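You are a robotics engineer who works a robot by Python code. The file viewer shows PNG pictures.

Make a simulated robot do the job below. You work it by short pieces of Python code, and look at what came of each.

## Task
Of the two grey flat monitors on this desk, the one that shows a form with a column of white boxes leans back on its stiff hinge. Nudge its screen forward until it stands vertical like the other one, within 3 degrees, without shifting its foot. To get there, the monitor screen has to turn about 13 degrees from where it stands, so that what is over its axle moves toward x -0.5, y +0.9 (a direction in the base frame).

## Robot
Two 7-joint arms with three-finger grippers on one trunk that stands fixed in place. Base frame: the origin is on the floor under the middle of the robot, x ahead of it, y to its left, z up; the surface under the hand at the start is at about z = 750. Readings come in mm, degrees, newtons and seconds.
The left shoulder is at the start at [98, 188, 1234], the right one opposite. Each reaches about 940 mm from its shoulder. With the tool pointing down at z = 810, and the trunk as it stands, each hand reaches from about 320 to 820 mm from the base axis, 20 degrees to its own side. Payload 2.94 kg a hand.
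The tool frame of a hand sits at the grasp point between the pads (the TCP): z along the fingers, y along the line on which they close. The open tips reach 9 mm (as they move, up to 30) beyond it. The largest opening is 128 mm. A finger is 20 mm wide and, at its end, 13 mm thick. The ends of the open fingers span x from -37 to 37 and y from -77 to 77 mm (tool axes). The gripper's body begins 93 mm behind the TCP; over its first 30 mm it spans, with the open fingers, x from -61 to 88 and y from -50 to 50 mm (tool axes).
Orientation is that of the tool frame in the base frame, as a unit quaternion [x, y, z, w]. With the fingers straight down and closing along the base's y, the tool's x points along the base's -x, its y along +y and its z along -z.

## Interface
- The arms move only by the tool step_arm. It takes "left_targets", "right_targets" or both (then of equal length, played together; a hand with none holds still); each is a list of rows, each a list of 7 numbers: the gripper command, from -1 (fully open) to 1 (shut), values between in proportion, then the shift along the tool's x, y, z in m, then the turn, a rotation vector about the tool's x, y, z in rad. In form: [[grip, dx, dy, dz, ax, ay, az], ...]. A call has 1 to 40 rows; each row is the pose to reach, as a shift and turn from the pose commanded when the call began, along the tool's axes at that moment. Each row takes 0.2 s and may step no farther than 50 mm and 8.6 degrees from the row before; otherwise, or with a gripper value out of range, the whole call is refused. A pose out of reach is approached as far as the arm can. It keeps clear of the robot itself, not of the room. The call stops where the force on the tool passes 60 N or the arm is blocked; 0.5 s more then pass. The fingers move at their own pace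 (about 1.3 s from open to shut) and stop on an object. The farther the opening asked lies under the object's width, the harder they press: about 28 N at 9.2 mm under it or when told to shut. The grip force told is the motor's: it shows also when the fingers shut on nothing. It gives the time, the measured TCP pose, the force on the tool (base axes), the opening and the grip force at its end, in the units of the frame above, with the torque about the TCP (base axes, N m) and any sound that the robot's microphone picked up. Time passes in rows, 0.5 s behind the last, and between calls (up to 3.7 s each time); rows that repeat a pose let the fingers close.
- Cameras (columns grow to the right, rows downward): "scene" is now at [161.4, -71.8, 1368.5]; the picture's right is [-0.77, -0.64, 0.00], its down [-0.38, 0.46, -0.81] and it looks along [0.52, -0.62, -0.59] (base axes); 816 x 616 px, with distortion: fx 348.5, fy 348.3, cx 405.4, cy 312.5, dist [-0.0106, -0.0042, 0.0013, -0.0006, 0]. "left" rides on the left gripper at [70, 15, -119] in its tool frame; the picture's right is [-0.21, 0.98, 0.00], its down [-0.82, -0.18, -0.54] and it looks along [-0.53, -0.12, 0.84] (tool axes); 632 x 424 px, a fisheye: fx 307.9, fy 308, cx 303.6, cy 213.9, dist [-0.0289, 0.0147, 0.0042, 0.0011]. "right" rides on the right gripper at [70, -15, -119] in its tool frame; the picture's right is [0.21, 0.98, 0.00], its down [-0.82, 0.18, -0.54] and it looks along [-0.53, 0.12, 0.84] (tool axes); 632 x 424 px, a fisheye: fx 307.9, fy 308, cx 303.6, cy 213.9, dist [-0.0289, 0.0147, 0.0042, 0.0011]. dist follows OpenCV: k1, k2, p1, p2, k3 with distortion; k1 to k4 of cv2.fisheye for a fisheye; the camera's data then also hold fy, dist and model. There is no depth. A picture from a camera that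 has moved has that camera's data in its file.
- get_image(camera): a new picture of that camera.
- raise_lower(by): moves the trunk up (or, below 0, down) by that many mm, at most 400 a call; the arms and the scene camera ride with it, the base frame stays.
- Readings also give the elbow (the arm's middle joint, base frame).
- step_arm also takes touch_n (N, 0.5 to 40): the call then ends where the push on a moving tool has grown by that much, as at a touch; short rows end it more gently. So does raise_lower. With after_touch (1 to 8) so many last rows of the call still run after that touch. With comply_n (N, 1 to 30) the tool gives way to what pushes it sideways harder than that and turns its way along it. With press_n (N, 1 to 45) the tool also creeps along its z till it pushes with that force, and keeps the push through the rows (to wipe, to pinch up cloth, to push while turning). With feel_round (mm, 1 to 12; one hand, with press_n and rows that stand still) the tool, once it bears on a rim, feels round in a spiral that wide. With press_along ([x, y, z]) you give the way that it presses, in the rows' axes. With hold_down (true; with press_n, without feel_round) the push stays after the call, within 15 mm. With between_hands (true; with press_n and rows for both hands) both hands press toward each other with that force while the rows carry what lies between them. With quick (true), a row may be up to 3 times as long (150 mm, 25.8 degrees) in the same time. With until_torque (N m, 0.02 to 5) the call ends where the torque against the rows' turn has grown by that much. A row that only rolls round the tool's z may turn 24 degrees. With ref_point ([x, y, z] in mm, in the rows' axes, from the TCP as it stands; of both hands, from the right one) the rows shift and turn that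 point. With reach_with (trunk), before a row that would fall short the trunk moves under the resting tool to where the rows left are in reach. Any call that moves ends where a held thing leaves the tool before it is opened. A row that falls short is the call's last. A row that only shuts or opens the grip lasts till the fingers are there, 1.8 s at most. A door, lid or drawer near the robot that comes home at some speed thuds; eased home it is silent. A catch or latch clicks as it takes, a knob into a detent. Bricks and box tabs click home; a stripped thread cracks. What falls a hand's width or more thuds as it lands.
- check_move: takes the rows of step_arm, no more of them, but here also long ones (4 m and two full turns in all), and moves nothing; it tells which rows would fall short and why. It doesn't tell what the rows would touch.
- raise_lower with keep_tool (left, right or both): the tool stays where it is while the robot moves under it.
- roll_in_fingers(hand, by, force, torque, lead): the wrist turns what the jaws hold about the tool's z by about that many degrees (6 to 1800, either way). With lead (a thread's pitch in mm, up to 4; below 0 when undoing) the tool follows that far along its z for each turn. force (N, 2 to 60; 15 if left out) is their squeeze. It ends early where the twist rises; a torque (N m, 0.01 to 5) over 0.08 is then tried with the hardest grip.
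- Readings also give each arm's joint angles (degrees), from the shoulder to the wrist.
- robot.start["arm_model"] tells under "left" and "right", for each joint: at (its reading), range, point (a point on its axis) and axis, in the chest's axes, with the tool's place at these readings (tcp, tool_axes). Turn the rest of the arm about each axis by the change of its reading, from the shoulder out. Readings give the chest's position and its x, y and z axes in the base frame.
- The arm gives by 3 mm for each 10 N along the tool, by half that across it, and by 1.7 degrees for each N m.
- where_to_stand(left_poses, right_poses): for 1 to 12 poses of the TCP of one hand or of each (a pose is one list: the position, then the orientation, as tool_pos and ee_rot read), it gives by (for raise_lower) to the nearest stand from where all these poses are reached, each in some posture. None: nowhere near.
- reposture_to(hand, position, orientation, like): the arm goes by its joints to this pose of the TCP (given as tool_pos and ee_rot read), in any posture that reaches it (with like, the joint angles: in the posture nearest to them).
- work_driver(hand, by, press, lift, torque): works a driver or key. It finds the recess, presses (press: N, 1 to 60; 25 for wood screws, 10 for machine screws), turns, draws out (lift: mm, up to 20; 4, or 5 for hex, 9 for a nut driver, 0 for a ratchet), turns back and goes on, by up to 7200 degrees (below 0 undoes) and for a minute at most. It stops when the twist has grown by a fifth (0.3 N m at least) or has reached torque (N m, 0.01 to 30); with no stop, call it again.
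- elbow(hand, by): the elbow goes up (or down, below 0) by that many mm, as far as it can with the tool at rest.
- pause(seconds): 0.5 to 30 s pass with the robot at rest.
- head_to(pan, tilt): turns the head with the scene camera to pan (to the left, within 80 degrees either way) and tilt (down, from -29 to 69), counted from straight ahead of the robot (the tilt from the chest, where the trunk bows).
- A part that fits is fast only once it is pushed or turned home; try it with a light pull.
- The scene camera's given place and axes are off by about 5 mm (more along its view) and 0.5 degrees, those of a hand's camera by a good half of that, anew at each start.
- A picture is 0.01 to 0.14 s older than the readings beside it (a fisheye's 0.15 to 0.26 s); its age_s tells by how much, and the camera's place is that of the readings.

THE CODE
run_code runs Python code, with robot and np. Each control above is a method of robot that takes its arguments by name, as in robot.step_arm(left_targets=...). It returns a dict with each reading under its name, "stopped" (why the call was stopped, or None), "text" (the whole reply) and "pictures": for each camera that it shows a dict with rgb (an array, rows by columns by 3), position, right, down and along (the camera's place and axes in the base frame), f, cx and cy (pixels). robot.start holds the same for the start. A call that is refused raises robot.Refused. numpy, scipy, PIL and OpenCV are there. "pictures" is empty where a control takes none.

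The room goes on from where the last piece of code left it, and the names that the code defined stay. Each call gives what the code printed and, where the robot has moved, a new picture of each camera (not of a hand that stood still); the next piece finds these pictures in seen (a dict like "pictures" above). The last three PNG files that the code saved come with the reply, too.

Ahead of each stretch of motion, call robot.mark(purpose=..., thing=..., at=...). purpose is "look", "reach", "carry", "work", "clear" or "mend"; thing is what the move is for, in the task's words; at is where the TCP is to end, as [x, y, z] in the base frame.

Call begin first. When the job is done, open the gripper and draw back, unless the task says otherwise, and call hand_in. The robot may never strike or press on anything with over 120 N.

Request:
begin()

```text
The code runs in /workdir/runs/start0.
time_s: 0.0
left_tool_pos: [532.2, -83.0, 1292.4]
left_ee_rot: [0.001, 1.0, 0.0, 0.0]
left_ft_force: [-0.6, -0.2, 0.2]
left_ft_torque: [0.0, 0.02, 0.02]
left_grip_width: 128.1
left_grasp_force: 0.1
left_joint angles: [135.8, 36.6, -59.0, 75.5, -72.5, 115.2, -103.6]
left_elbow: [433.8, 198.3, 1377.4]
right_tool_pos: [291.1, -390.9, 1396.8]
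right_ee_rot: [-0.001, 1.0, 0.0, 0.0]
right_ft_force: [0.9, 0.3, 1.3]
right_ft_torque: [0.0, -0.01, 0.0]
right_grip_width: 127.9
right_grasp_force: 0.0
right_joint angles: [155.4, 16.0, 65.6, 102.6, 40.0, 115.2, 71.3]
right_elbow: [367.0, -108.2, 1467.8]
trunk travel left (down, up): [-426.0, 121.0]
chest position: [49.5, -0.4, 1218.1]
chest axes: [[0.8932, 0.0, -0.4497], [0.0, 1.0, 0.0], [0.4497, 0.0, 0.8932]]
head pan, tilt: [-50.2, 36.4]
at 0 s; pictures: scene, right, left
```

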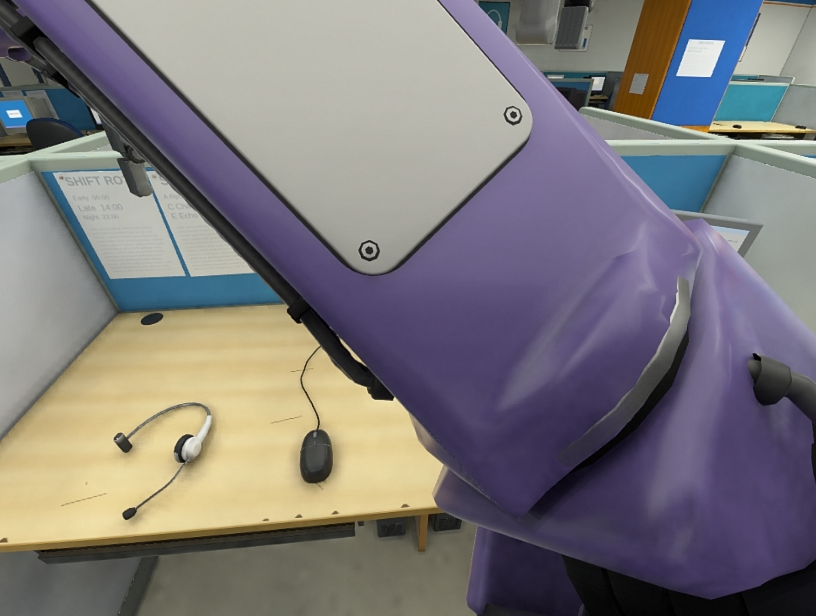

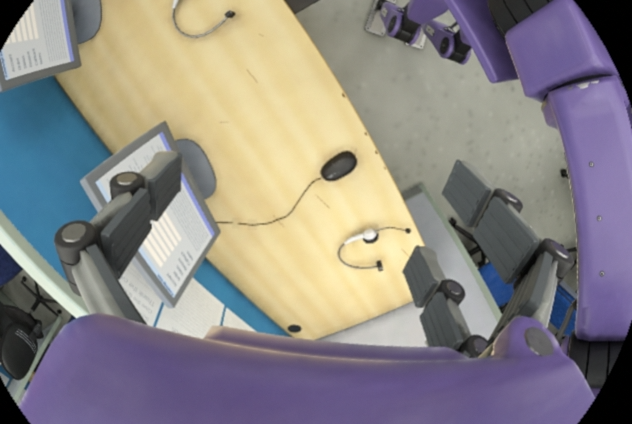

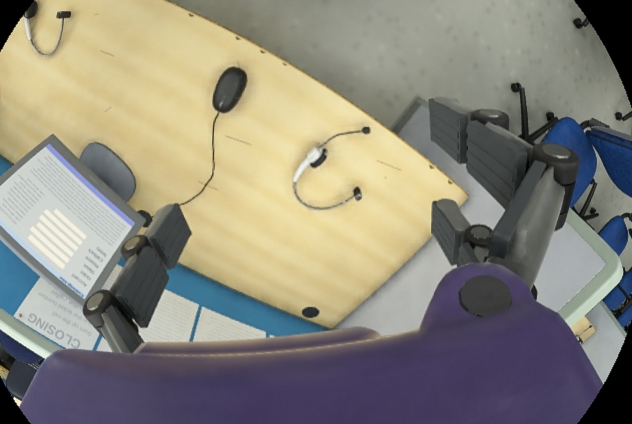

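```python
import cv2, json
from PIL import Image
S=robot.start
print(S.keys())
for k,v in S.items():
    if k not in ('pictures','text'): print(k, v)
for c,p in S['pictures'].items():
    print(c, {k:v for k,v in p.items() if k!='rgb'})
for c in ['left','right']:
    im=Image.fromarray(S['pictures'][c]['rgb']); im.resize((im.width*2,im.height*2),Image.LANCZOS).save(f'{c}0.png')
```

```text
dict_keys(['stopped', 'text', 'time_s', 'left_tool_pos', 'left_ee_rot', 'left_ft_force', 'left_ft_torque', 'left_grip_width', 'left_grasp_force', 'left_joint angles', 'left_elbow', 'right_tool_pos', 'right_ee_rot', 'right_ft_force', 'right_ft_torque', 'right_grip_width', 'right_grasp_force', 'right_joint angles', 'right_elbow', 'trunk travel left (down, up)', 'chest position', 'chest axes', 'head pan, tilt', 'pictures', 'arm_model'])
stopped None
time_s 0.0
left_tool_pos [532.2, -83.0, 1292.4]
left_ee_rot [0.001, 1.0, 0.0, 0.0]
left_ft_force [-0.6, -0.2, 0.2]
left_ft_torque [0.0, 0.02, 0.02]
left_grip_width 128.1
left_grasp_force 0.1
left_joint angles [135.8, 36.6, -59.0, 75.5, -72.5, 115.2, -103.6]
left_elbow [433.8, 198.3, 1377.4]
right_tool_pos [291.1, -390.9, 1396.8]
right_ee_rot [-0.001, 1.0, 0.0, 0.0]
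right_ft_force [0.9, 0.3, 1.3]
right_ft_torque [0.0, -0.01, 0.0]
right_grip_width 127.9
right_grasp_force 0.0
right_joint angles [155.4, 16.0, 65.6, 102.6, 40.0, 115.2, 71.3]
right_elbow [367.0, -108.2, 1467.8]
trunk travel left (down, up) [-426.0, 121.0]
chest position [49.5, -0.4, 1218.1]
chest axes [[0.8932, 0.0, -0.4497], [0.0, 1.0, 0.0], [0.4497, 0.0, 0.8932]]
head pan, tilt [-50.2, 36.4]
arm_model {'left': {'at': [135.82, 36.6, -59.01, 75.53, -72.53, 115.16, -103.6], 'range': [[-66.0, 170.0], [-23.0, 147.0], [-147.0, 147.0], [2.0, 144.0], [-164.0, 164.0], [-115.0, 115.0], [-172.0, 172.0]], 'point': [[20.0, 125.6, 0.0], [35.0, 187.6, 35.4], [106.8, 200.5, 116.7], [269.0, 201.0, 315.7], [290.1, 117.4, 387.0], [289.8, -83.6, 495.7], [314.6, -83.6, 446.5]], 'axis': [[0.0, -0.9553, -0.2955], [-0.7172, -0.206, 0.6658], [-0.6573, -0.1175, -0.7444], [0.734, -0.3236, -0.597], [0.001, 0.8797, -0.4755], [0.8682, 0.2352, 0.437], [-0.4496, 0.0001, 0.8932]], 'slides': [False, False, False, False, False, False, False], 'tcp': [396.9, -83.7, 283.1], 'tool_axes': [[-0.8932, 0.0, -0.4496], [0.0, 1.0, -0.0001], [0.4496, -0.0001, -0.8932]]}, 'right': {'at': [155.39, 16.01, 65.55, 102.63, 40.03, 115.16, 71.27], 'range': [[-66.0, 170.0], [-23.0, 147.0], [-147.0, 147.0], [2.0, 144.0], [-164.0, 164.0], [-115.0, 115.0], [-172.0, 172.0]], 'point': [[20.0, -125.6, 0.0], [29.0, -186.4, 39.3], [74.5, -155.0, 133.5], [169.0, -106.9, 367.3], [130.8, -195.8, 423.6], [27.8, -391.6, 480.8], [52.5, -391.7, 431.7]], 'axis': [[0.0, -0.9553, 0.2955], [0.9092, -0.1231, -0.3979], [0.4164, 0.2883, 0.8623], [0.8312, -0.505, -0.2325], [-0.4506, -0.8569, 0.2504], [0.8459, -0.3202, 0.4265], [0.4498, -0.0014, -0.8931]], 'slides': [False, False, False, False, False, False, False], 'tcp': [134.9, -391.9, 268.2],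 'tool_axes': [[-0.8931, -0.001, -0.4498], [-0.0003, 1.0, -0.0017], [0.4498, -0.0014, -0.8931]]}}
scene {'position': array([ 161.4,  -71.8, 1368.5]), 'right': array([-0.7685, -0.6398,  0.    ]), 'down': array([-0.3794,  0.4558, -0.8052]), 'along': array([ 0.5152, -0.6188, -0.593 ]), 'f': 348.5, 'cx': 405.4, 'cy': 312.5, 'fy': 348.3, 'dist': array([-0.0106, -0.0042,  0.0013, -0.0006,  0.    ]), 'model': 'radial', 'age_s': 0.111}
right {'position': array([ 221.5, -406.2, 1516.3]), 'right': array([-0.2161,  0.9764, -0.0016]), 'down': array([0.8209, 0.1826, 0.5411]), 'along': array([ 0.5287,  0.1156, -0.841 ]), 'f': 307.9, 'cx': 303.6, 'cy': 213.9, 'fy': 308.0, 'dist': array([-0.0289,  0.0147,  0.0042,  0.0011]), 'model': 'fisheye', 'age_s': 0.229}
left {'position': array([ 461.7,  -67.4, 1410.8]), 'right': array([0.2146, 0.9767, 0.002 ]), 'down': array([ 0.8213, -0.1815,  0.5408]), 'along': array([ 0.5286, -0.1144, -0.8412]), 'f': 307.9, 'cx': 303.6, 'cy': 213.9, 'fy': 308.0, 'dist': array([-0.0289,  0.0147,  0.0042,  0.0011]), 'model': 'fisheye', 'age_s': 0.217}
at 0 s; pictures: left0.png, right0.png
```

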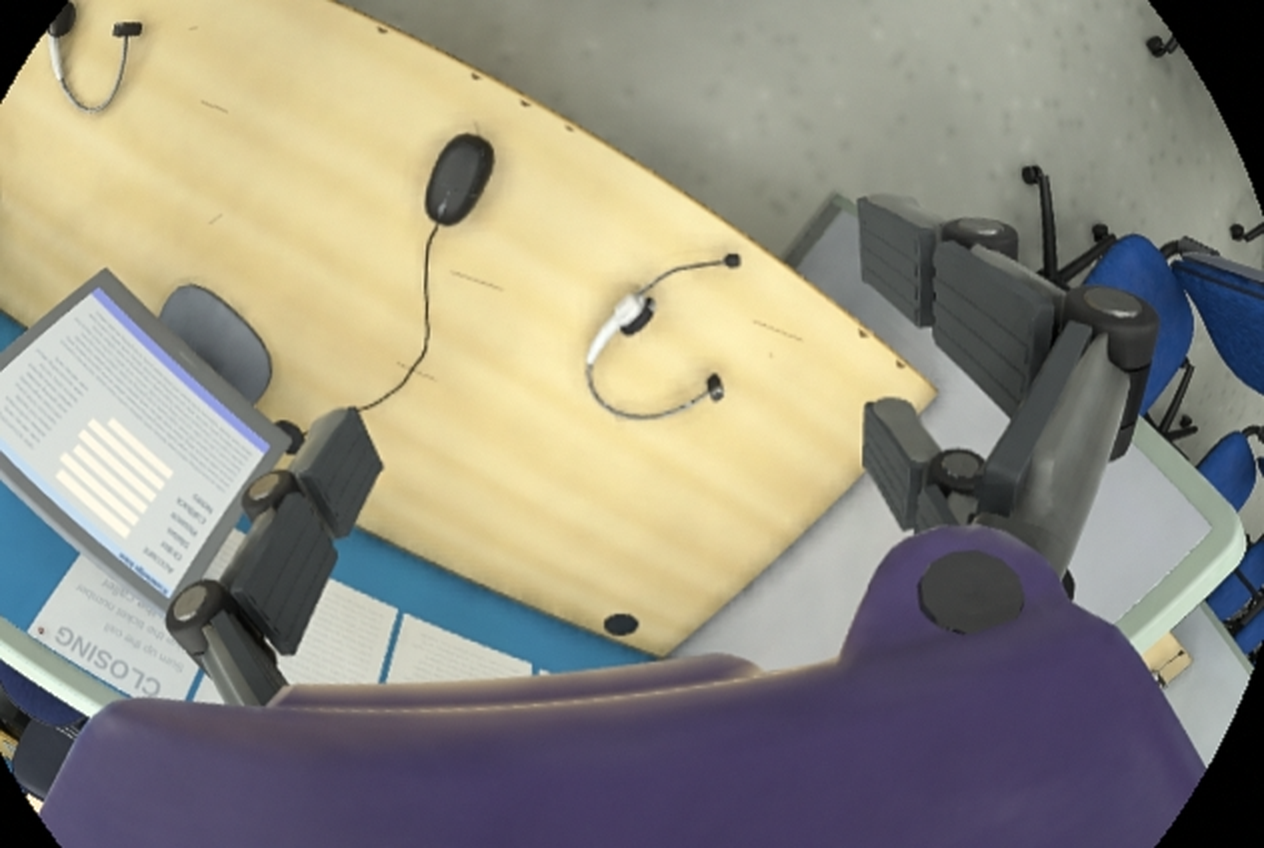

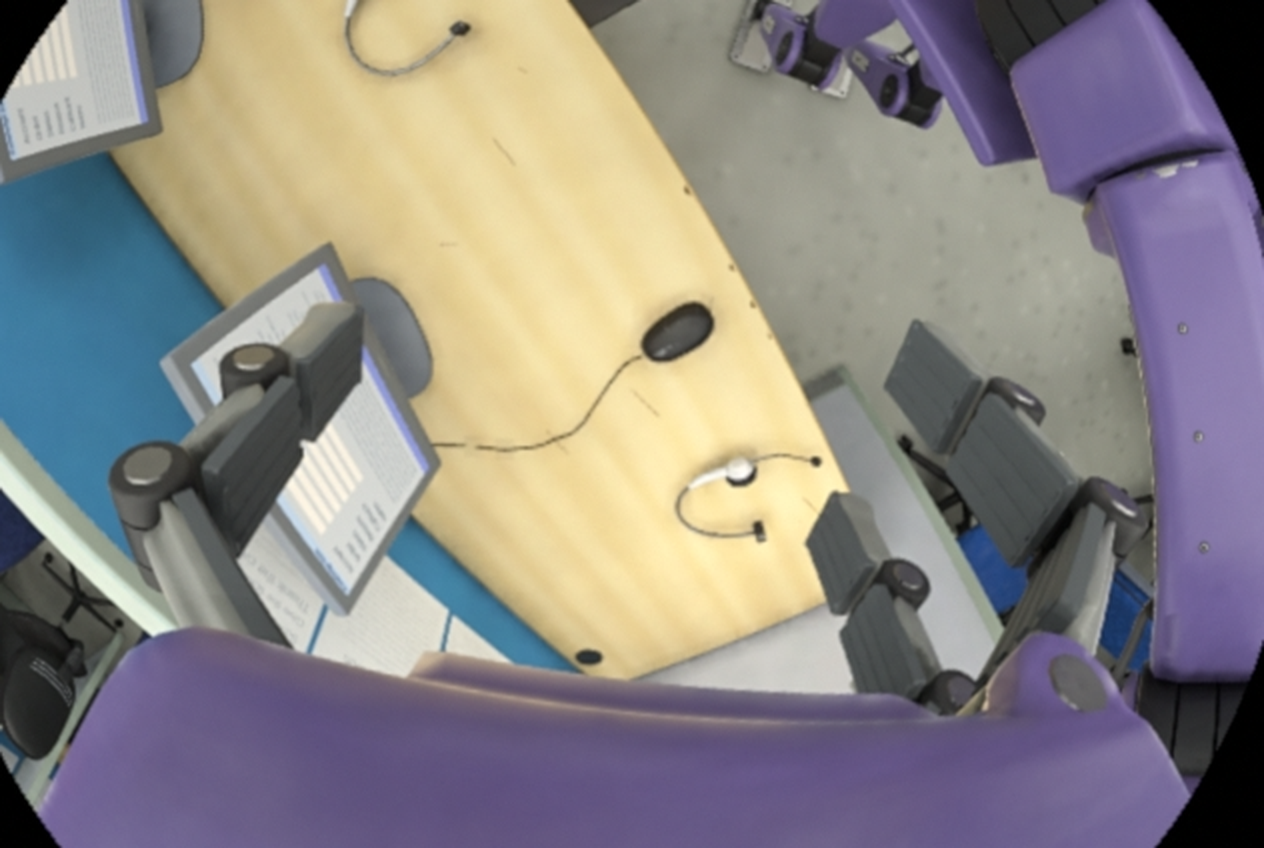

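```python
from scipy.spatial.transform import Rotation as Rot
from scipy.optimize import least_squares
np.set_printoptions(precision=3,suppress=True)
def Kmat(p): return np.array([[p['f'],0,p['cx']],[0,p.get('fy',p['f']),p['cy']],[0,0,1.]])
def Rcam(p): return np.stack([p['right'],p['down'],p['along']],1)
def ray(p,uv):
    uv=np.array(uv,float).reshape(-1,1,2)
    if p['model']=='fisheye':
        x=(uv[0,0,0]-p['cx'])/p['f']; y=(uv[0,0,1]-p['cy'])/p['fy']
        td=np.hypot(x,y); k=p['dist']; t=td
        for _ in range(30):
            f=t*(1+k[0]*t**2+k[1]*t**4+k[2]*t**6+k[3]*t**8)-td
            df=1+3*k[0]*t**2+5*k[1]*t**4+7*k[2]*t**6+9*k[3]*t**8
            t-=f/df
        d=np.array([np.sin(t)*x/td,np.sin(t)*y/td,np.cos(t)])
    else:
        n=cv2.undistortPoints(uv,Kmat(p),np.array(p['dist'])).ravel(); d=np.array([n[0],n[1],1.])
    d=Rcam(p)@d
    return d/np.linalg.norm(d)
def proj(p,X):
    X=np.atleast_2d(np.array(X,float)); c=(X-p['position'])@Rcam(p)
    if p['model']=='fisheye':
        r=np.hypot(c[:,0],c[:,1]); t=np.arctan2(r,c[:,2]); k=p['dist']
        td=t*(1+k[0]*t**2+k[1]*t**4+k[2]*t**6+k[3]*t**8)
        return np.stack([p['cx']+p['f']*td*c[:,0]/r,p['cy']+p['fy']*td*c[:,1]/r],1)
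    return cv2.projectPoints(c,np.zeros(3),np.zeros(3),Kmat(p),np.array(p['dist']))[0].reshape(-1,2)
def tri(obs):
    A=np.zeros((3,3));b=np.zeros(3)
    for p,uv in obs:
        d=ray(p,uv);M=np.eye(3)-np.outer(d,d);A+=M;b+=M@p['position']
    X=np.linalg.solve(A,b)
    return X,[float(np.linalg.norm(proj(p,X)[0]-uv)) for p,uv in obs]
def onz(p,uv,z):
    d=ray(p,uv);return p['position']+d*(z-p['position'][2])/d[2]
def crop(p,x0,y0,x1,y1,s,name,pts=None,grid=10):
    im=cv2.resize(p['rgb'][y0:y1,x0:x1],None,fx=s,fy=s,interpolation=cv2.INTER_CUBIC).copy()
    for x in range((x0//grid+1)*grid,x1,grid):
        X=int((x-x0+.5)*s); cv2.line(im,(X,0),(X,8),(255,0,0),1)
        if x%(2*grid)==0: cv2.putText(im,str(x),(X-12,20),0,0.4,(255,0,0),1)
    for y in range((y0//grid+1)*grid,y1,grid):
        Y=int((y-y0+.5)*s); cv2.line(im,(0,Y),(8,Y),(255,0,0),1)
        if y%(2*grid)==0: cv2.putText(im,str(y),(10,Y+4),0,0.4,(255,0,0),1)
    if pts is not None:
        for u,v in pts: cv2.circle(im,(int((u-x0+.5)*s),int((v-y0+.5)*s)),3,(255,0,0),1)
    Image.fromarray(im).save(name)
P0=S['pictures']
crop(P0['left'],0,120,180,320,5,'a.png')
crop(P0['right'],60,110,240,320,5,'b.png')
crop(P0['right'],0,0,130,110,7,'c.png')
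```

```text
at 0 s; pictures: a.png, b.png, c.png
```

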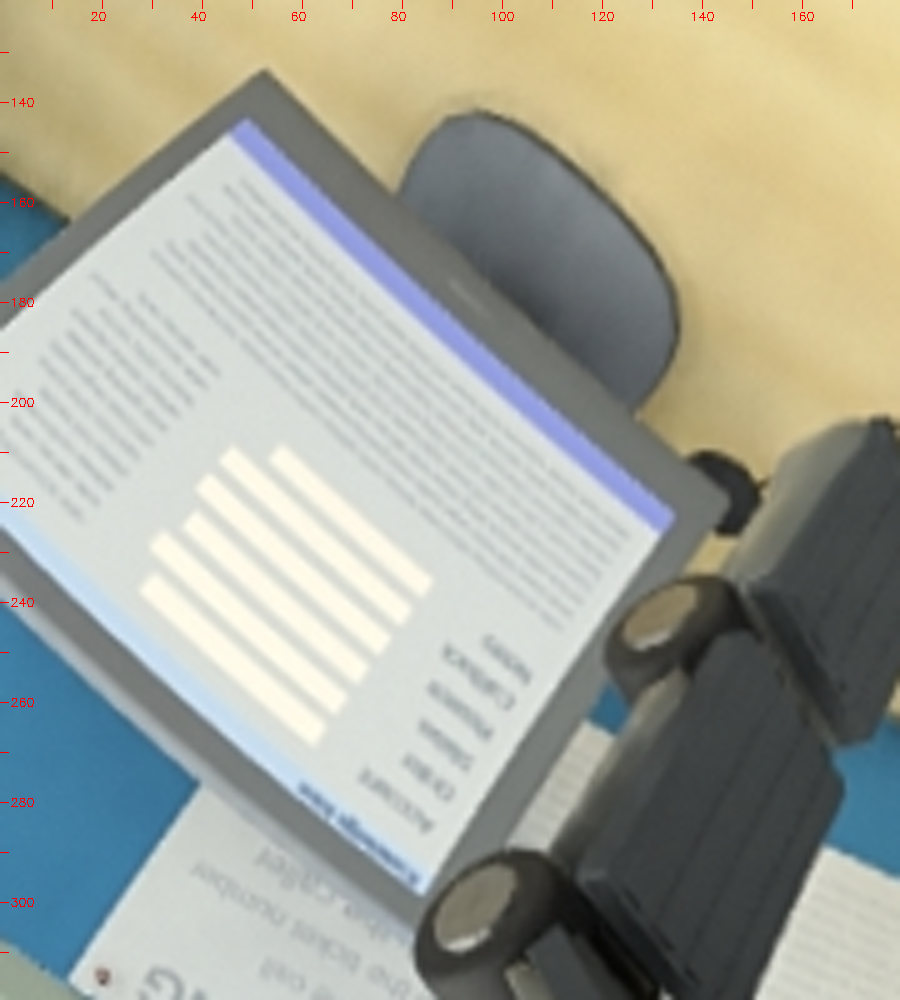

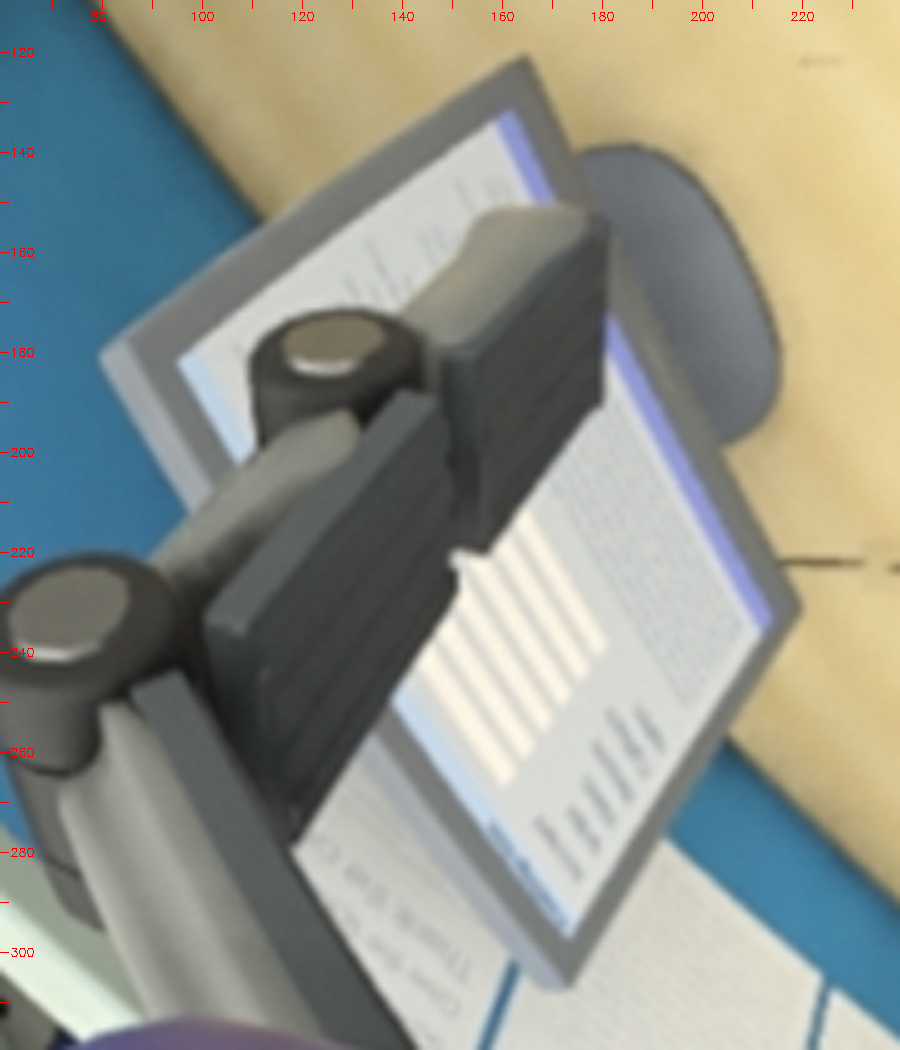

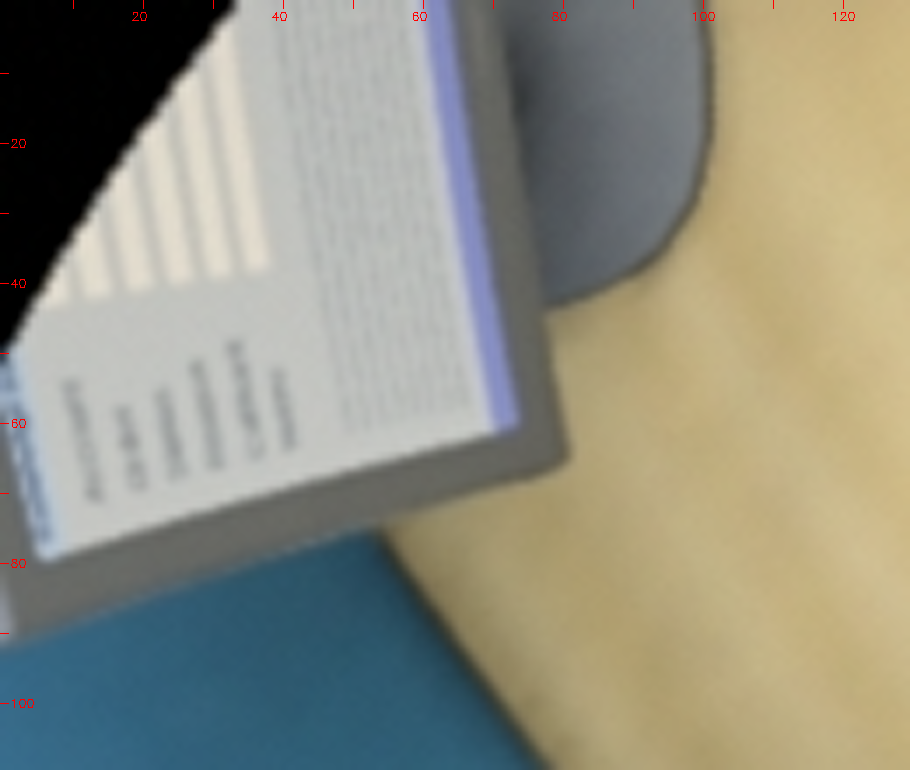

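```python
L,R,SC=P0['left'],P0['right'],P0['scene']
def c2(x0,y0,s,X,Y): return (x0+X/s-.5,y0+Y/s-.5)
l=lambda X,Y:c2(0,120,5,X,Y); r=lambda X,Y:c2(60,110,5,X,Y)
pts={'dispBR':(l(247,118),r(513,108)),'dispBL':(l(676,516),r(775,617)),'dispTL':(l(424,897),r(570,940)),
'BR':(l(265,68),r(526,54)),'BL':(l(730,497),r(803,607)),'box1':(l(316,748),r(503,790)),'box6':(l(434,583),r(610,642))}
Xs={}
for k,(a,b) in pts.items():
    X,e=tri([(L,a),(R,b)]);Xs[k]=X;print(k,X,np.round(e,2))
up=Xs['dispTL']-Xs['dispBL'];w=Xs['dispBR']-Xs['dispBL']
n=np.cross(w,up);n/=np.linalg.norm(n);print(up,w,n,np.degrees(np.arcsin(n[2])),np.linalg.norm(up),np.linalg.norm(w))
# desk points
print('mouse',tri([(L,(230,89)),(R,(339,165.5)),(SC,(316,456))]))
print('grommet',tri([(L,(310,312)),(R,(294,328)),(SC,(152,318.5))]))
print('mic',tri([(L,(366,130)),(R,(408,230.5)),(SC,(129,513))]))
crop(SC,640,180,816,300,5,'a.png')
```

```text
dispBR [ 474.755 -689.559  870.701] [0.03 0.03]
dispBL [ 736.433 -537.531  873.841] [0.14 0.12]
dispTL [ 762.797 -582.172 1095.913] [0.21 0.22]
BR [ 457.774 -697.215  839.147] [0.18 0.18]
BL [ 750.383 -527.941  841.541] [0.22 0.2 ]
box1 [ 699.223 -616.108 1073.234] [0.45 0.44]
box6 [ 685.921 -595.931  980.191] [0.33 0.29]
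[ 26.364 -44.641 222.073] [-261.678 -152.028   -3.14 ] [-0.491  0.841  0.227] 13.140685598341284 228.0440857966831 302.65080326578874
mouse (array([ 526.745, -243.63 ,  760.259]), [1.3168901909089008, 0.5981396302683841, 1.9865310017986337])
grommet (array([1264.891, -219.172,  747.248]), [0.7687701101390952, 0.49097414953029167, 1.1331553375481125])
mic (array([677.544,  22.781, 772.591]), [1.4615050230067197, 0.9968537731262279, 4.447957514764691])
at 0 s; pictures: a.png
```

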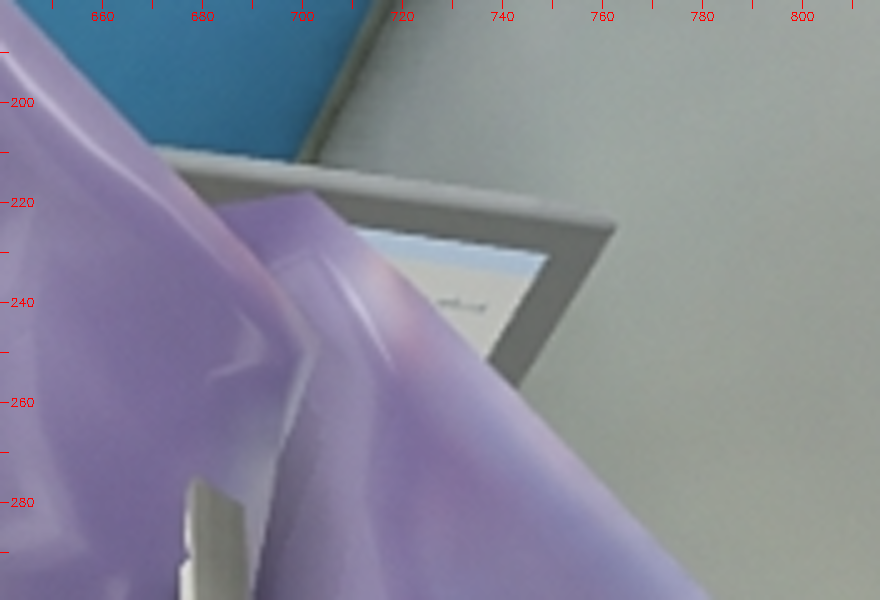

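```python
nh=np.array([n[0],n[1],0]);nh/=np.linalg.norm(nh); wh=np.array([nh[1],-nh[0],0])  # wh toward monitor's left (+x)
O=(Xs['BR']+Xs['BL'])/2
print('nh',nh,'wh',wh,'O',O)
def loc(X): X=np.array(X); return np.array([(X-O)@wh,(X-O)@nh,X[2]])
def onplane(p,uv,P,N):
    d=ray(p,uv);return p['position']+d*((P-p['position'])@N)/(d@N)
P=Xs['dispBL']
for k,uv in {'TRfront':r(125,343),'TLfront':r(572,985),'dispTR':r(176,362)}.items():
    X=onplane(R,uv,P,n);print(k,X,loc(X))
u=up/np.linalg.norm(up)
TR=onplane(R,r(125,343),P,n)
for k,uv in {'TRback':r(99,358),'TLback':r(553,990)}.items():
    X=onplane(R,uv,TR,u);print(k,X,loc(X),(X-P)@n)
# desk back edge
for p,uv in [(R,(55,77)),(R,(111,153)),(R,(207,259)),(R,(280,330)),(L,(181,264)),(L,(320,327)),(L,(0,155)),(SC,(120,312)),(SC,(280,304))]:
    X=onz(p,uv,750);print('back edge',X,loc(X))
# foot
for p,uv in [(L,l(480,110)),(L,l(600,180)),(L,l(680,320)),(L,l(398,192)),(L,l(636,412)),(R,r(630,143)),(R,r(735,245)),(R,r(783,370)),(R,r(722,447))]:
    X=onz(p,uv,755);print('foot',X,loc(X))
# other monitor
c=lambda X,Y:c2(0,0,7,X,Y)
for uv,z in [(c(571,462),840),(c(520,428),872),(c(45,562),1100)]:
    X=onz(R,uv,z);print('mon2',X,loc(X))
crop(SC,0,100,300,330,3,'a.png',grid=20)
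crop(SC,560,80,816,260,4,'b.png',grid=20)
crop(R,0,180,160,380,5,'c.png')
```

```text
nh [-0.504  0.863  0.   ] wh [0.863 0.504 0.   ] O [ 604.078 -612.578  840.344]
TRfront [ 487.287 -747.081 1110.528] [-168.692  -57.222 1110.528]
TLfront [ 776.701 -578.058 1110.743] [ 166.463  -57.272 1110.743]
dispTR [ 501.005 -735.004 1095.499] [-150.756  -53.714 1095.499]
TRback [ 499.365 -766.152 1105.26 ] [-167.884  -79.781 1105.26 ] -23.165312684883936
TLback [ 790.471 -590.048 1106.101] [ 172.305  -74.571 1106.101] -17.900565921354797
back edge [  382.976 -1148.937   750.   ] [-461.472 -351.583  750.   ]
back edge [ 614.913 -923.914  750.   ] [-147.695 -274.288  750.   ]
back edge [ 955.095 -584.991  750.   ] [ 317.    -153.248  750.   ]
back edge [1291.789 -272.309  750.   ] [765.446 -53.106 750.   ]
back edge [ 974.494 -565.111  750.   ] [ 343.778 -145.868  750.   ]
back edge [1358.967 -203.112  750.   ] [858.356 -27.245 750.   ]
back edge [  422.654 -1112.046   750.   ] [-408.602 -339.746  750.   ]
back edge [1365.008 -167.905  750.   ] [881.333   0.106 750.   ]
back edge [1026.04  -502.981  750.   ] [ 419.626 -118.224  750.   ]
foot [ 534.909 -642.049  755.   ] [-74.591   9.445 755.   ]
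foot [ 595.526 -583.257  755.   ] [  7.406  29.632 755.   ]
foot [ 683.379 -572.651  755.   ] [ 88.613  -5.528 755.   ]
foot [ 558.003 -726.959  755.   ] [-97.482 -75.519 755.   ]
foot [ 727.915 -631.54   755.   ] [ 97.361 -78.841 755.   ]
foot [ 530.648 -667.847  755.   ] [-91.283 -10.681 755.   ]
foot [ 581.012 -601.926  755.   ] [-14.543  20.833 755.   ]
foot [ 653.605 -567.648  755.   ] [ 65.428  13.811 755.   ]
foot [ 712.652 -601.52   755.   ] [ 99.325 -45.222 755.   ]
mon2 [ 332.072 -961.41   840.   ] [-410.828 -163.986  840.   ]
mon2 [ 314.444 -960.688  872.   ] [-425.684 -154.471  872.   ]
mon2 [ 313.703 -954.164 1100.   ] [-423.033 -148.463 1100.   ]
at 0 s; pictures: a.png, b.png, c.png
```

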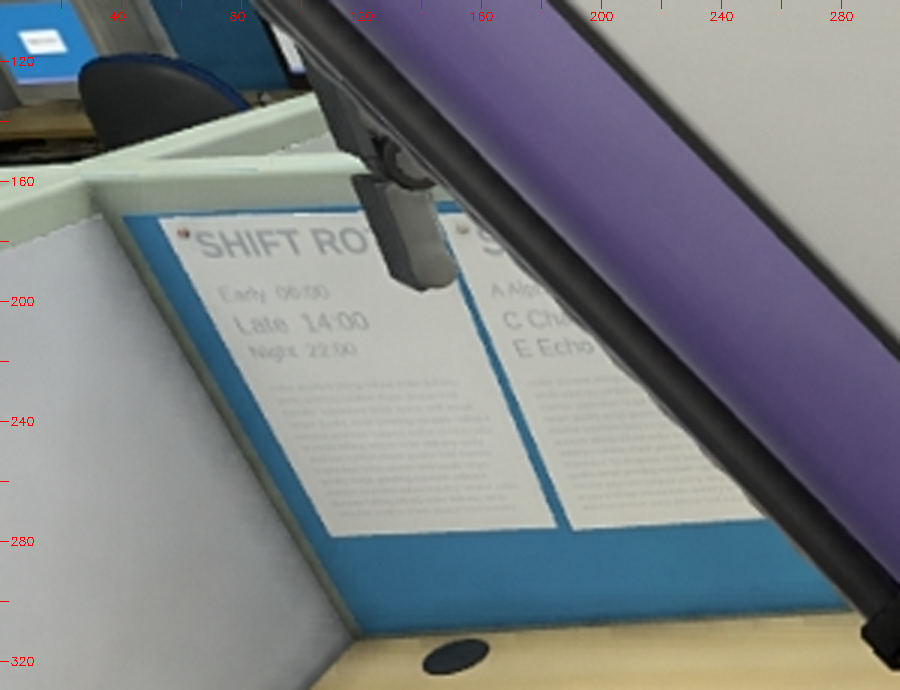

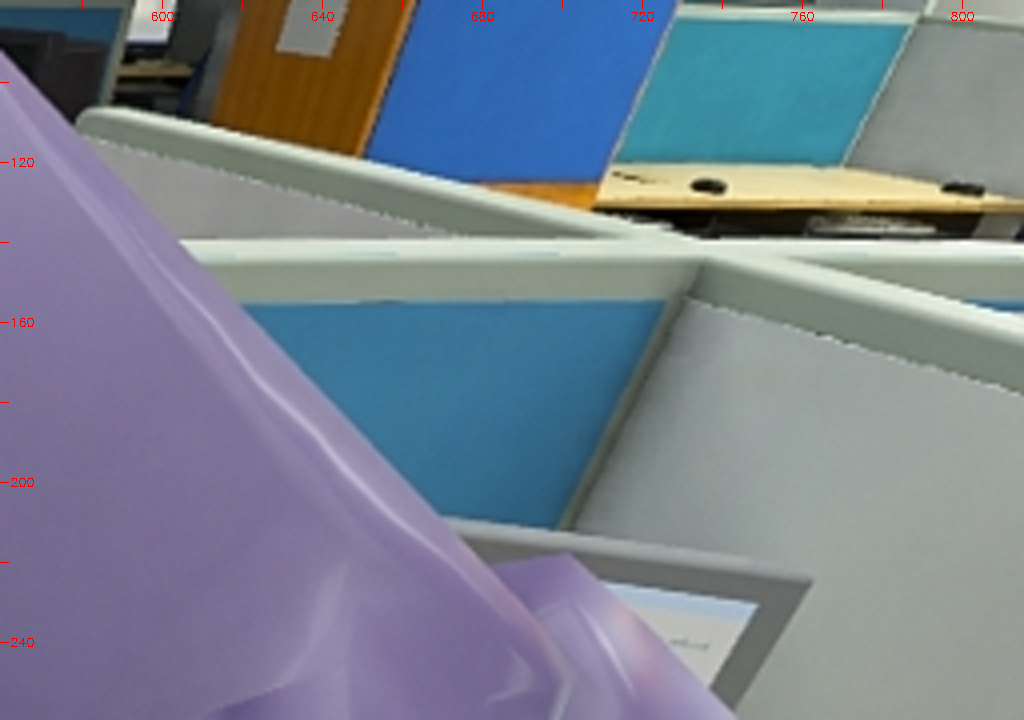

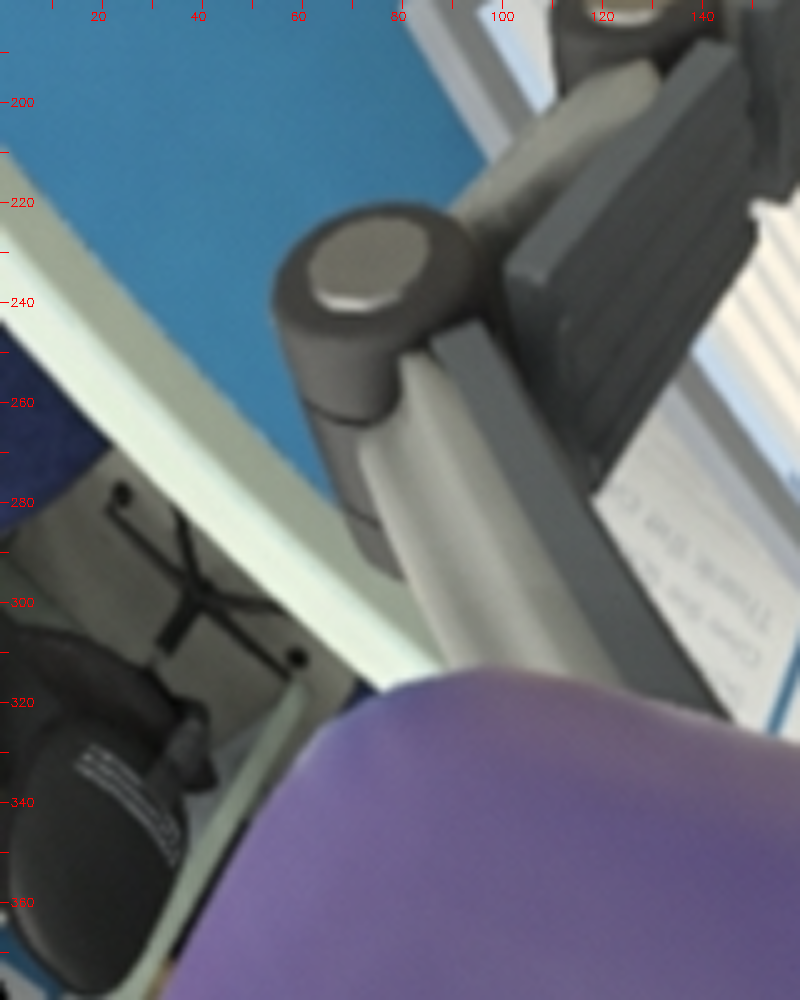

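```python
W0=np.array([614.9,-923.9,750]);W1=np.array([1291.8,-272.3,750]);wd=(W1-W0)/np.linalg.norm(W1-W0);wn=np.array([-wd[1],wd[0],0])
for p,uv in [(R,(0,225)),(R,(40,268)),(R,(0,243)),(SC,(640,144)),(SC,(640,139)),(SC,(80,157)),(SC,(80,152))]:
    X=onplane(p,uv,W0,wn);print(X,loc(X))
def base(w_,n_,z): X=O+wh*w_+nh*n_; X[2]=z; return X
def ori(tilt,side=0,flip=False,yaw=0):
    # tilt: fingers lean toward the monitor's back; side: fingers lean toward +wh
    z=np.array([0,0,-1.]); y=nh*(-1 if flip else 1); x=np.cross(y,z)
    M=np.stack([x,y,z],1)
    Rr=Rot.from_rotvec(np.radians(yaw)*np.array([0,0,1.]))*Rot.from_rotvec(-wh*np.radians(tilt))*Rot.from_rotvec(-nh*np.radians(side))
    return Rr*Rot.from_matrix(M)
print(ori(20).as_matrix()[:,2]@nh, ori(0,20).as_matrix()[:,2]@wh, ori(0).as_matrix())
def rows_to(cur_p,cur_R,poses,grip):
    out=[]
    for i,(p,Rr) in enumerate(poses):
        g=grip[i] if hasattr(grip,'__len__') else grip
        out.append([float(g)]+list(cur_R.inv().apply((np.array(p)-cur_p)/1000))+list((cur_R.inv()*Rr).as_rotvec()))
    return out
cp=np.array(S['right_tool_pos']);cR=Rot.from_quat(S['right_ee_rot'])
for tilt in [0,10,20,30,40]:
  for side in [0,20]:
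    Rr=ori(tilt,side)
    poses=[(base(0,-70,1170),Rr),(base(0,-70,1090),Rr),(base(0,-20,1090),Rr)]
    res=robot.check_move(right_targets=rows_to(cp,cR,poses,-1))
    print(tilt,side,res['text'])
```

```text
[ 582.709 -954.888 1194.901] [-191.126 -284.786 1194.901]
[ 674.069 -866.942 1192.657] [ -67.879 -254.936 1192.657]
[ 602.533 -935.805 1223.025] [-164.383 -278.309 1223.025]
[  319.232 -1208.517  1192.332] [-546.566 -370.873 1192.332]
[  322.707 -1205.172  1204.215] [-541.878 -369.738 1204.215]
[1314.791 -250.169 1184.497] [ 796.476  -45.592 1184.497]
[1310.716 -254.091 1195.506] [ 790.979  -46.923 1195.506]
-0.3420201433256687 0.3420201433256687 [[-0.863 -0.504  0.   ]
 [-0.504  0.863  0.   ]
 [-0.     0.    -1.   ]]
0 0 right hand would fall short: row 1, 2 (row 1: the arm is stretched; short by 61.0 mm and 4.0 degrees; another posture of the arm reaches the last pose; with reach_with the robot looks for a place from which the rows are in reach)
0 20 right hand would fall short: row 1, 2 (row 1: the arm is stretched; short by 31.0 mm and 2.0 degrees; another posture of the arm reaches the last pose; with reach_with the robot looks for a place from which the rows are in reach)
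10 0 right hand would fall short: row 1 (row 1: the arm is stretched; short by 11.0 mm and 1.0 degrees; another posture of the arm reaches the last pose; with reach_with the robot looks for a place from which the rows are in reach)
10 20 every row is in reach
20 0 every row is in reach
20 20 every row is in reach
30 0 every row is in reach
30 20 every row is in reach
40 0 every row is in reach
40 20 every row is in reach
at 0 s; pictures: scene
```

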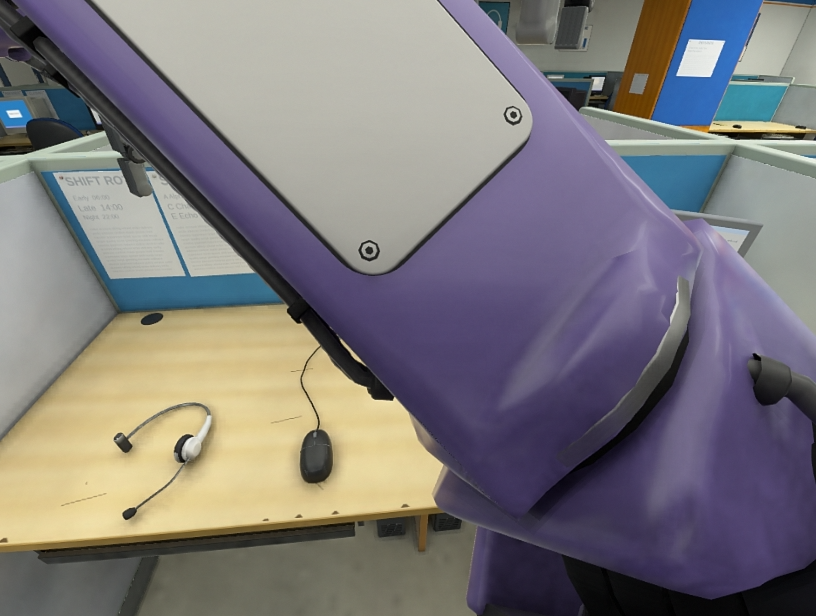

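```python
from scipy.spatial.transform import Slerp
Rg=ori(15)
hover=base(0,-32,1138)
def bez(p0,p1,p2,R0,R1,N):
    sl=Slerp([0,1],Rot.concatenate([R0,R1]))
    tt=np.linspace(0,1,400); C=((1-tt)**2)[:,None]*p0+(2*tt*(1-tt))[:,None]*p1+(tt**2)[:,None]*p2
    sarc=np.r_[0,np.cumsum(np.linalg.norm(np.diff(C,axis=0),axis=1))]; sarc/=sarc[-1]
    out=[]
    for i in range(1,N+1):
        t=i/N; s=t*t*(3-2*t)
        out.append((np.array([np.interp(s,sarc,C[:,k]) for k in range(3)]),sl(s)))
    return out
poses=bez(cp,base(0,0,1230),hover,cR,Rg,18)
rows=rows_to(cp,cR,poses,-1)
print([round(float(np.linalg.norm(poses[i+1][0]-poses[i][0])),1) for i in range(17)])
chk=robot.check_move(right_targets=rows+rows_to(cp,cR,[(base(0,-35,1077),Rg),(base(0,35,1070),Rg)],-1)); print(chk['text'])
if 'every row is in reach' in chk['text']:
    robot.mark(purpose='reach',thing='top edge of the leaning monitor screen',at=[float(v) for v in hover])
    res=robot.step_arm(right_targets=rows); print(res['text'])
    cmd_p,cmd_R=hover.copy(),Rg
```

```text
[12.6, 19.7, 25.8, 30.9, 35.0, 38.0, 40.1, 41.1, 41.1, 40.1, 38.0, 35.0, 30.9, 25.8, 19.7, 12.5, 4.4]
every row is in reach
time_s: 4.0
left_tool_pos: [532.2, -83.2, 1292.4]
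left_ee_rot: [0.001, 1.0, 0.0, 0.0]
left_ft_force: [-1.0, 0.2, 0.3]
left_ft_torque: [0.0, 0.01, 0.01]
left_grip_width: 128.1
left_grasp_force: 0.0
left_joint angles: [135.8, 36.6, -59.0, 75.6, -72.5, 115.2, -103.6]
left_elbow: [433.8, 198.3, 1377.4]
right_tool_pos: [621.2, -642.5, 1138.3]
right_ee_rot: [-0.257, 0.958, -0.123, 0.035]
right_ft_force: [-0.4, -0.4, -0.1]
right_ft_torque: [-0.02, 0.0, 0.0]
right_grip_width: 127.9
right_grasp_force: 0.1
right_joint angles: [126.1, 39.6, 100.5, 55.3, 81.8, 83.5, 81.7]
right_elbow: [438.7, -292.4, 1312.4]
right joints allow a turn about the tool's z of: [90.0, -260.0]
trunk travel left (down, up): [-426.0, 121.0]
chest position: [49.6, -0.6, 1218.2]
chest axes: [[0.8932, 0.0001, -0.4497], [0.0, 1.0, 0.0002], [0.4497, -0.0002, 0.8932]]
head pan, tilt: [-50.2, 36.4]
at 4 s; pictures: scene, right
```

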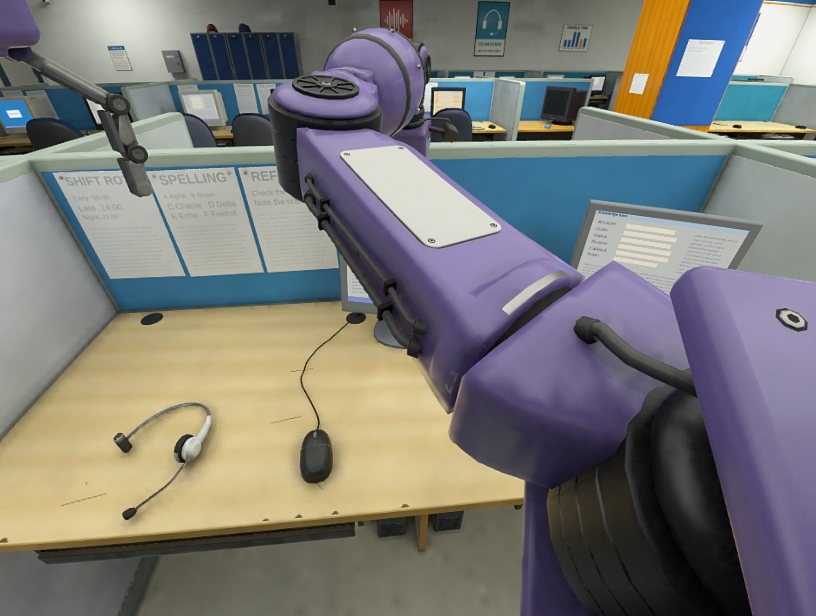

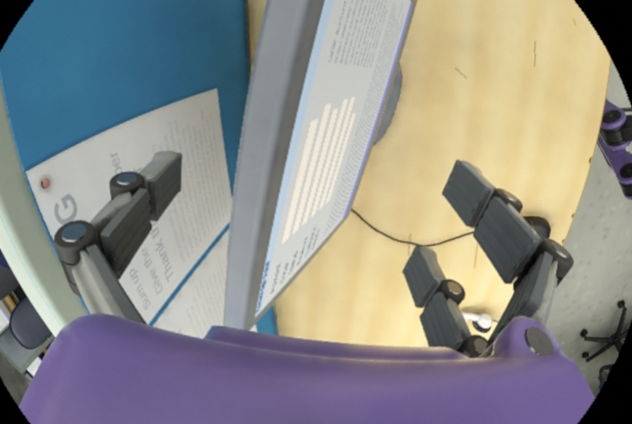

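```python
P1=dict(seen); g=robot.get_image(camera='left'); P1['left']=g['pictures']['left']
R1=P1['right']
mp=[base(w_,n_,z) for w_ in (-60,0,60,168) for n_,z in ((-57.2,1110.6),(-78,1105.5))]+[Xs['BL'],Xs['dispBL'],Xs['dispTL'],Xs['box1'],Xs['box6']]
tp=np.array(res['right_tool_pos']);tR=Rot.from_quat(res['right_ee_rot'])
mp+=[tp+tR.apply(v) for v in ([10,-64,9],[-10,-64,9],[10,-77,9],[-10,-77,9])]
crop(R1,110,0,430,340,3,'a.png',proj(R1,mp),grid=20)
crop(P1['left'],0,120,180,320,5,'b.png')
crop(P1['scene'],320,240,440,370,7,'c.png')
```

```text
at 4 s; pictures: a.png, b.png, c.png
```

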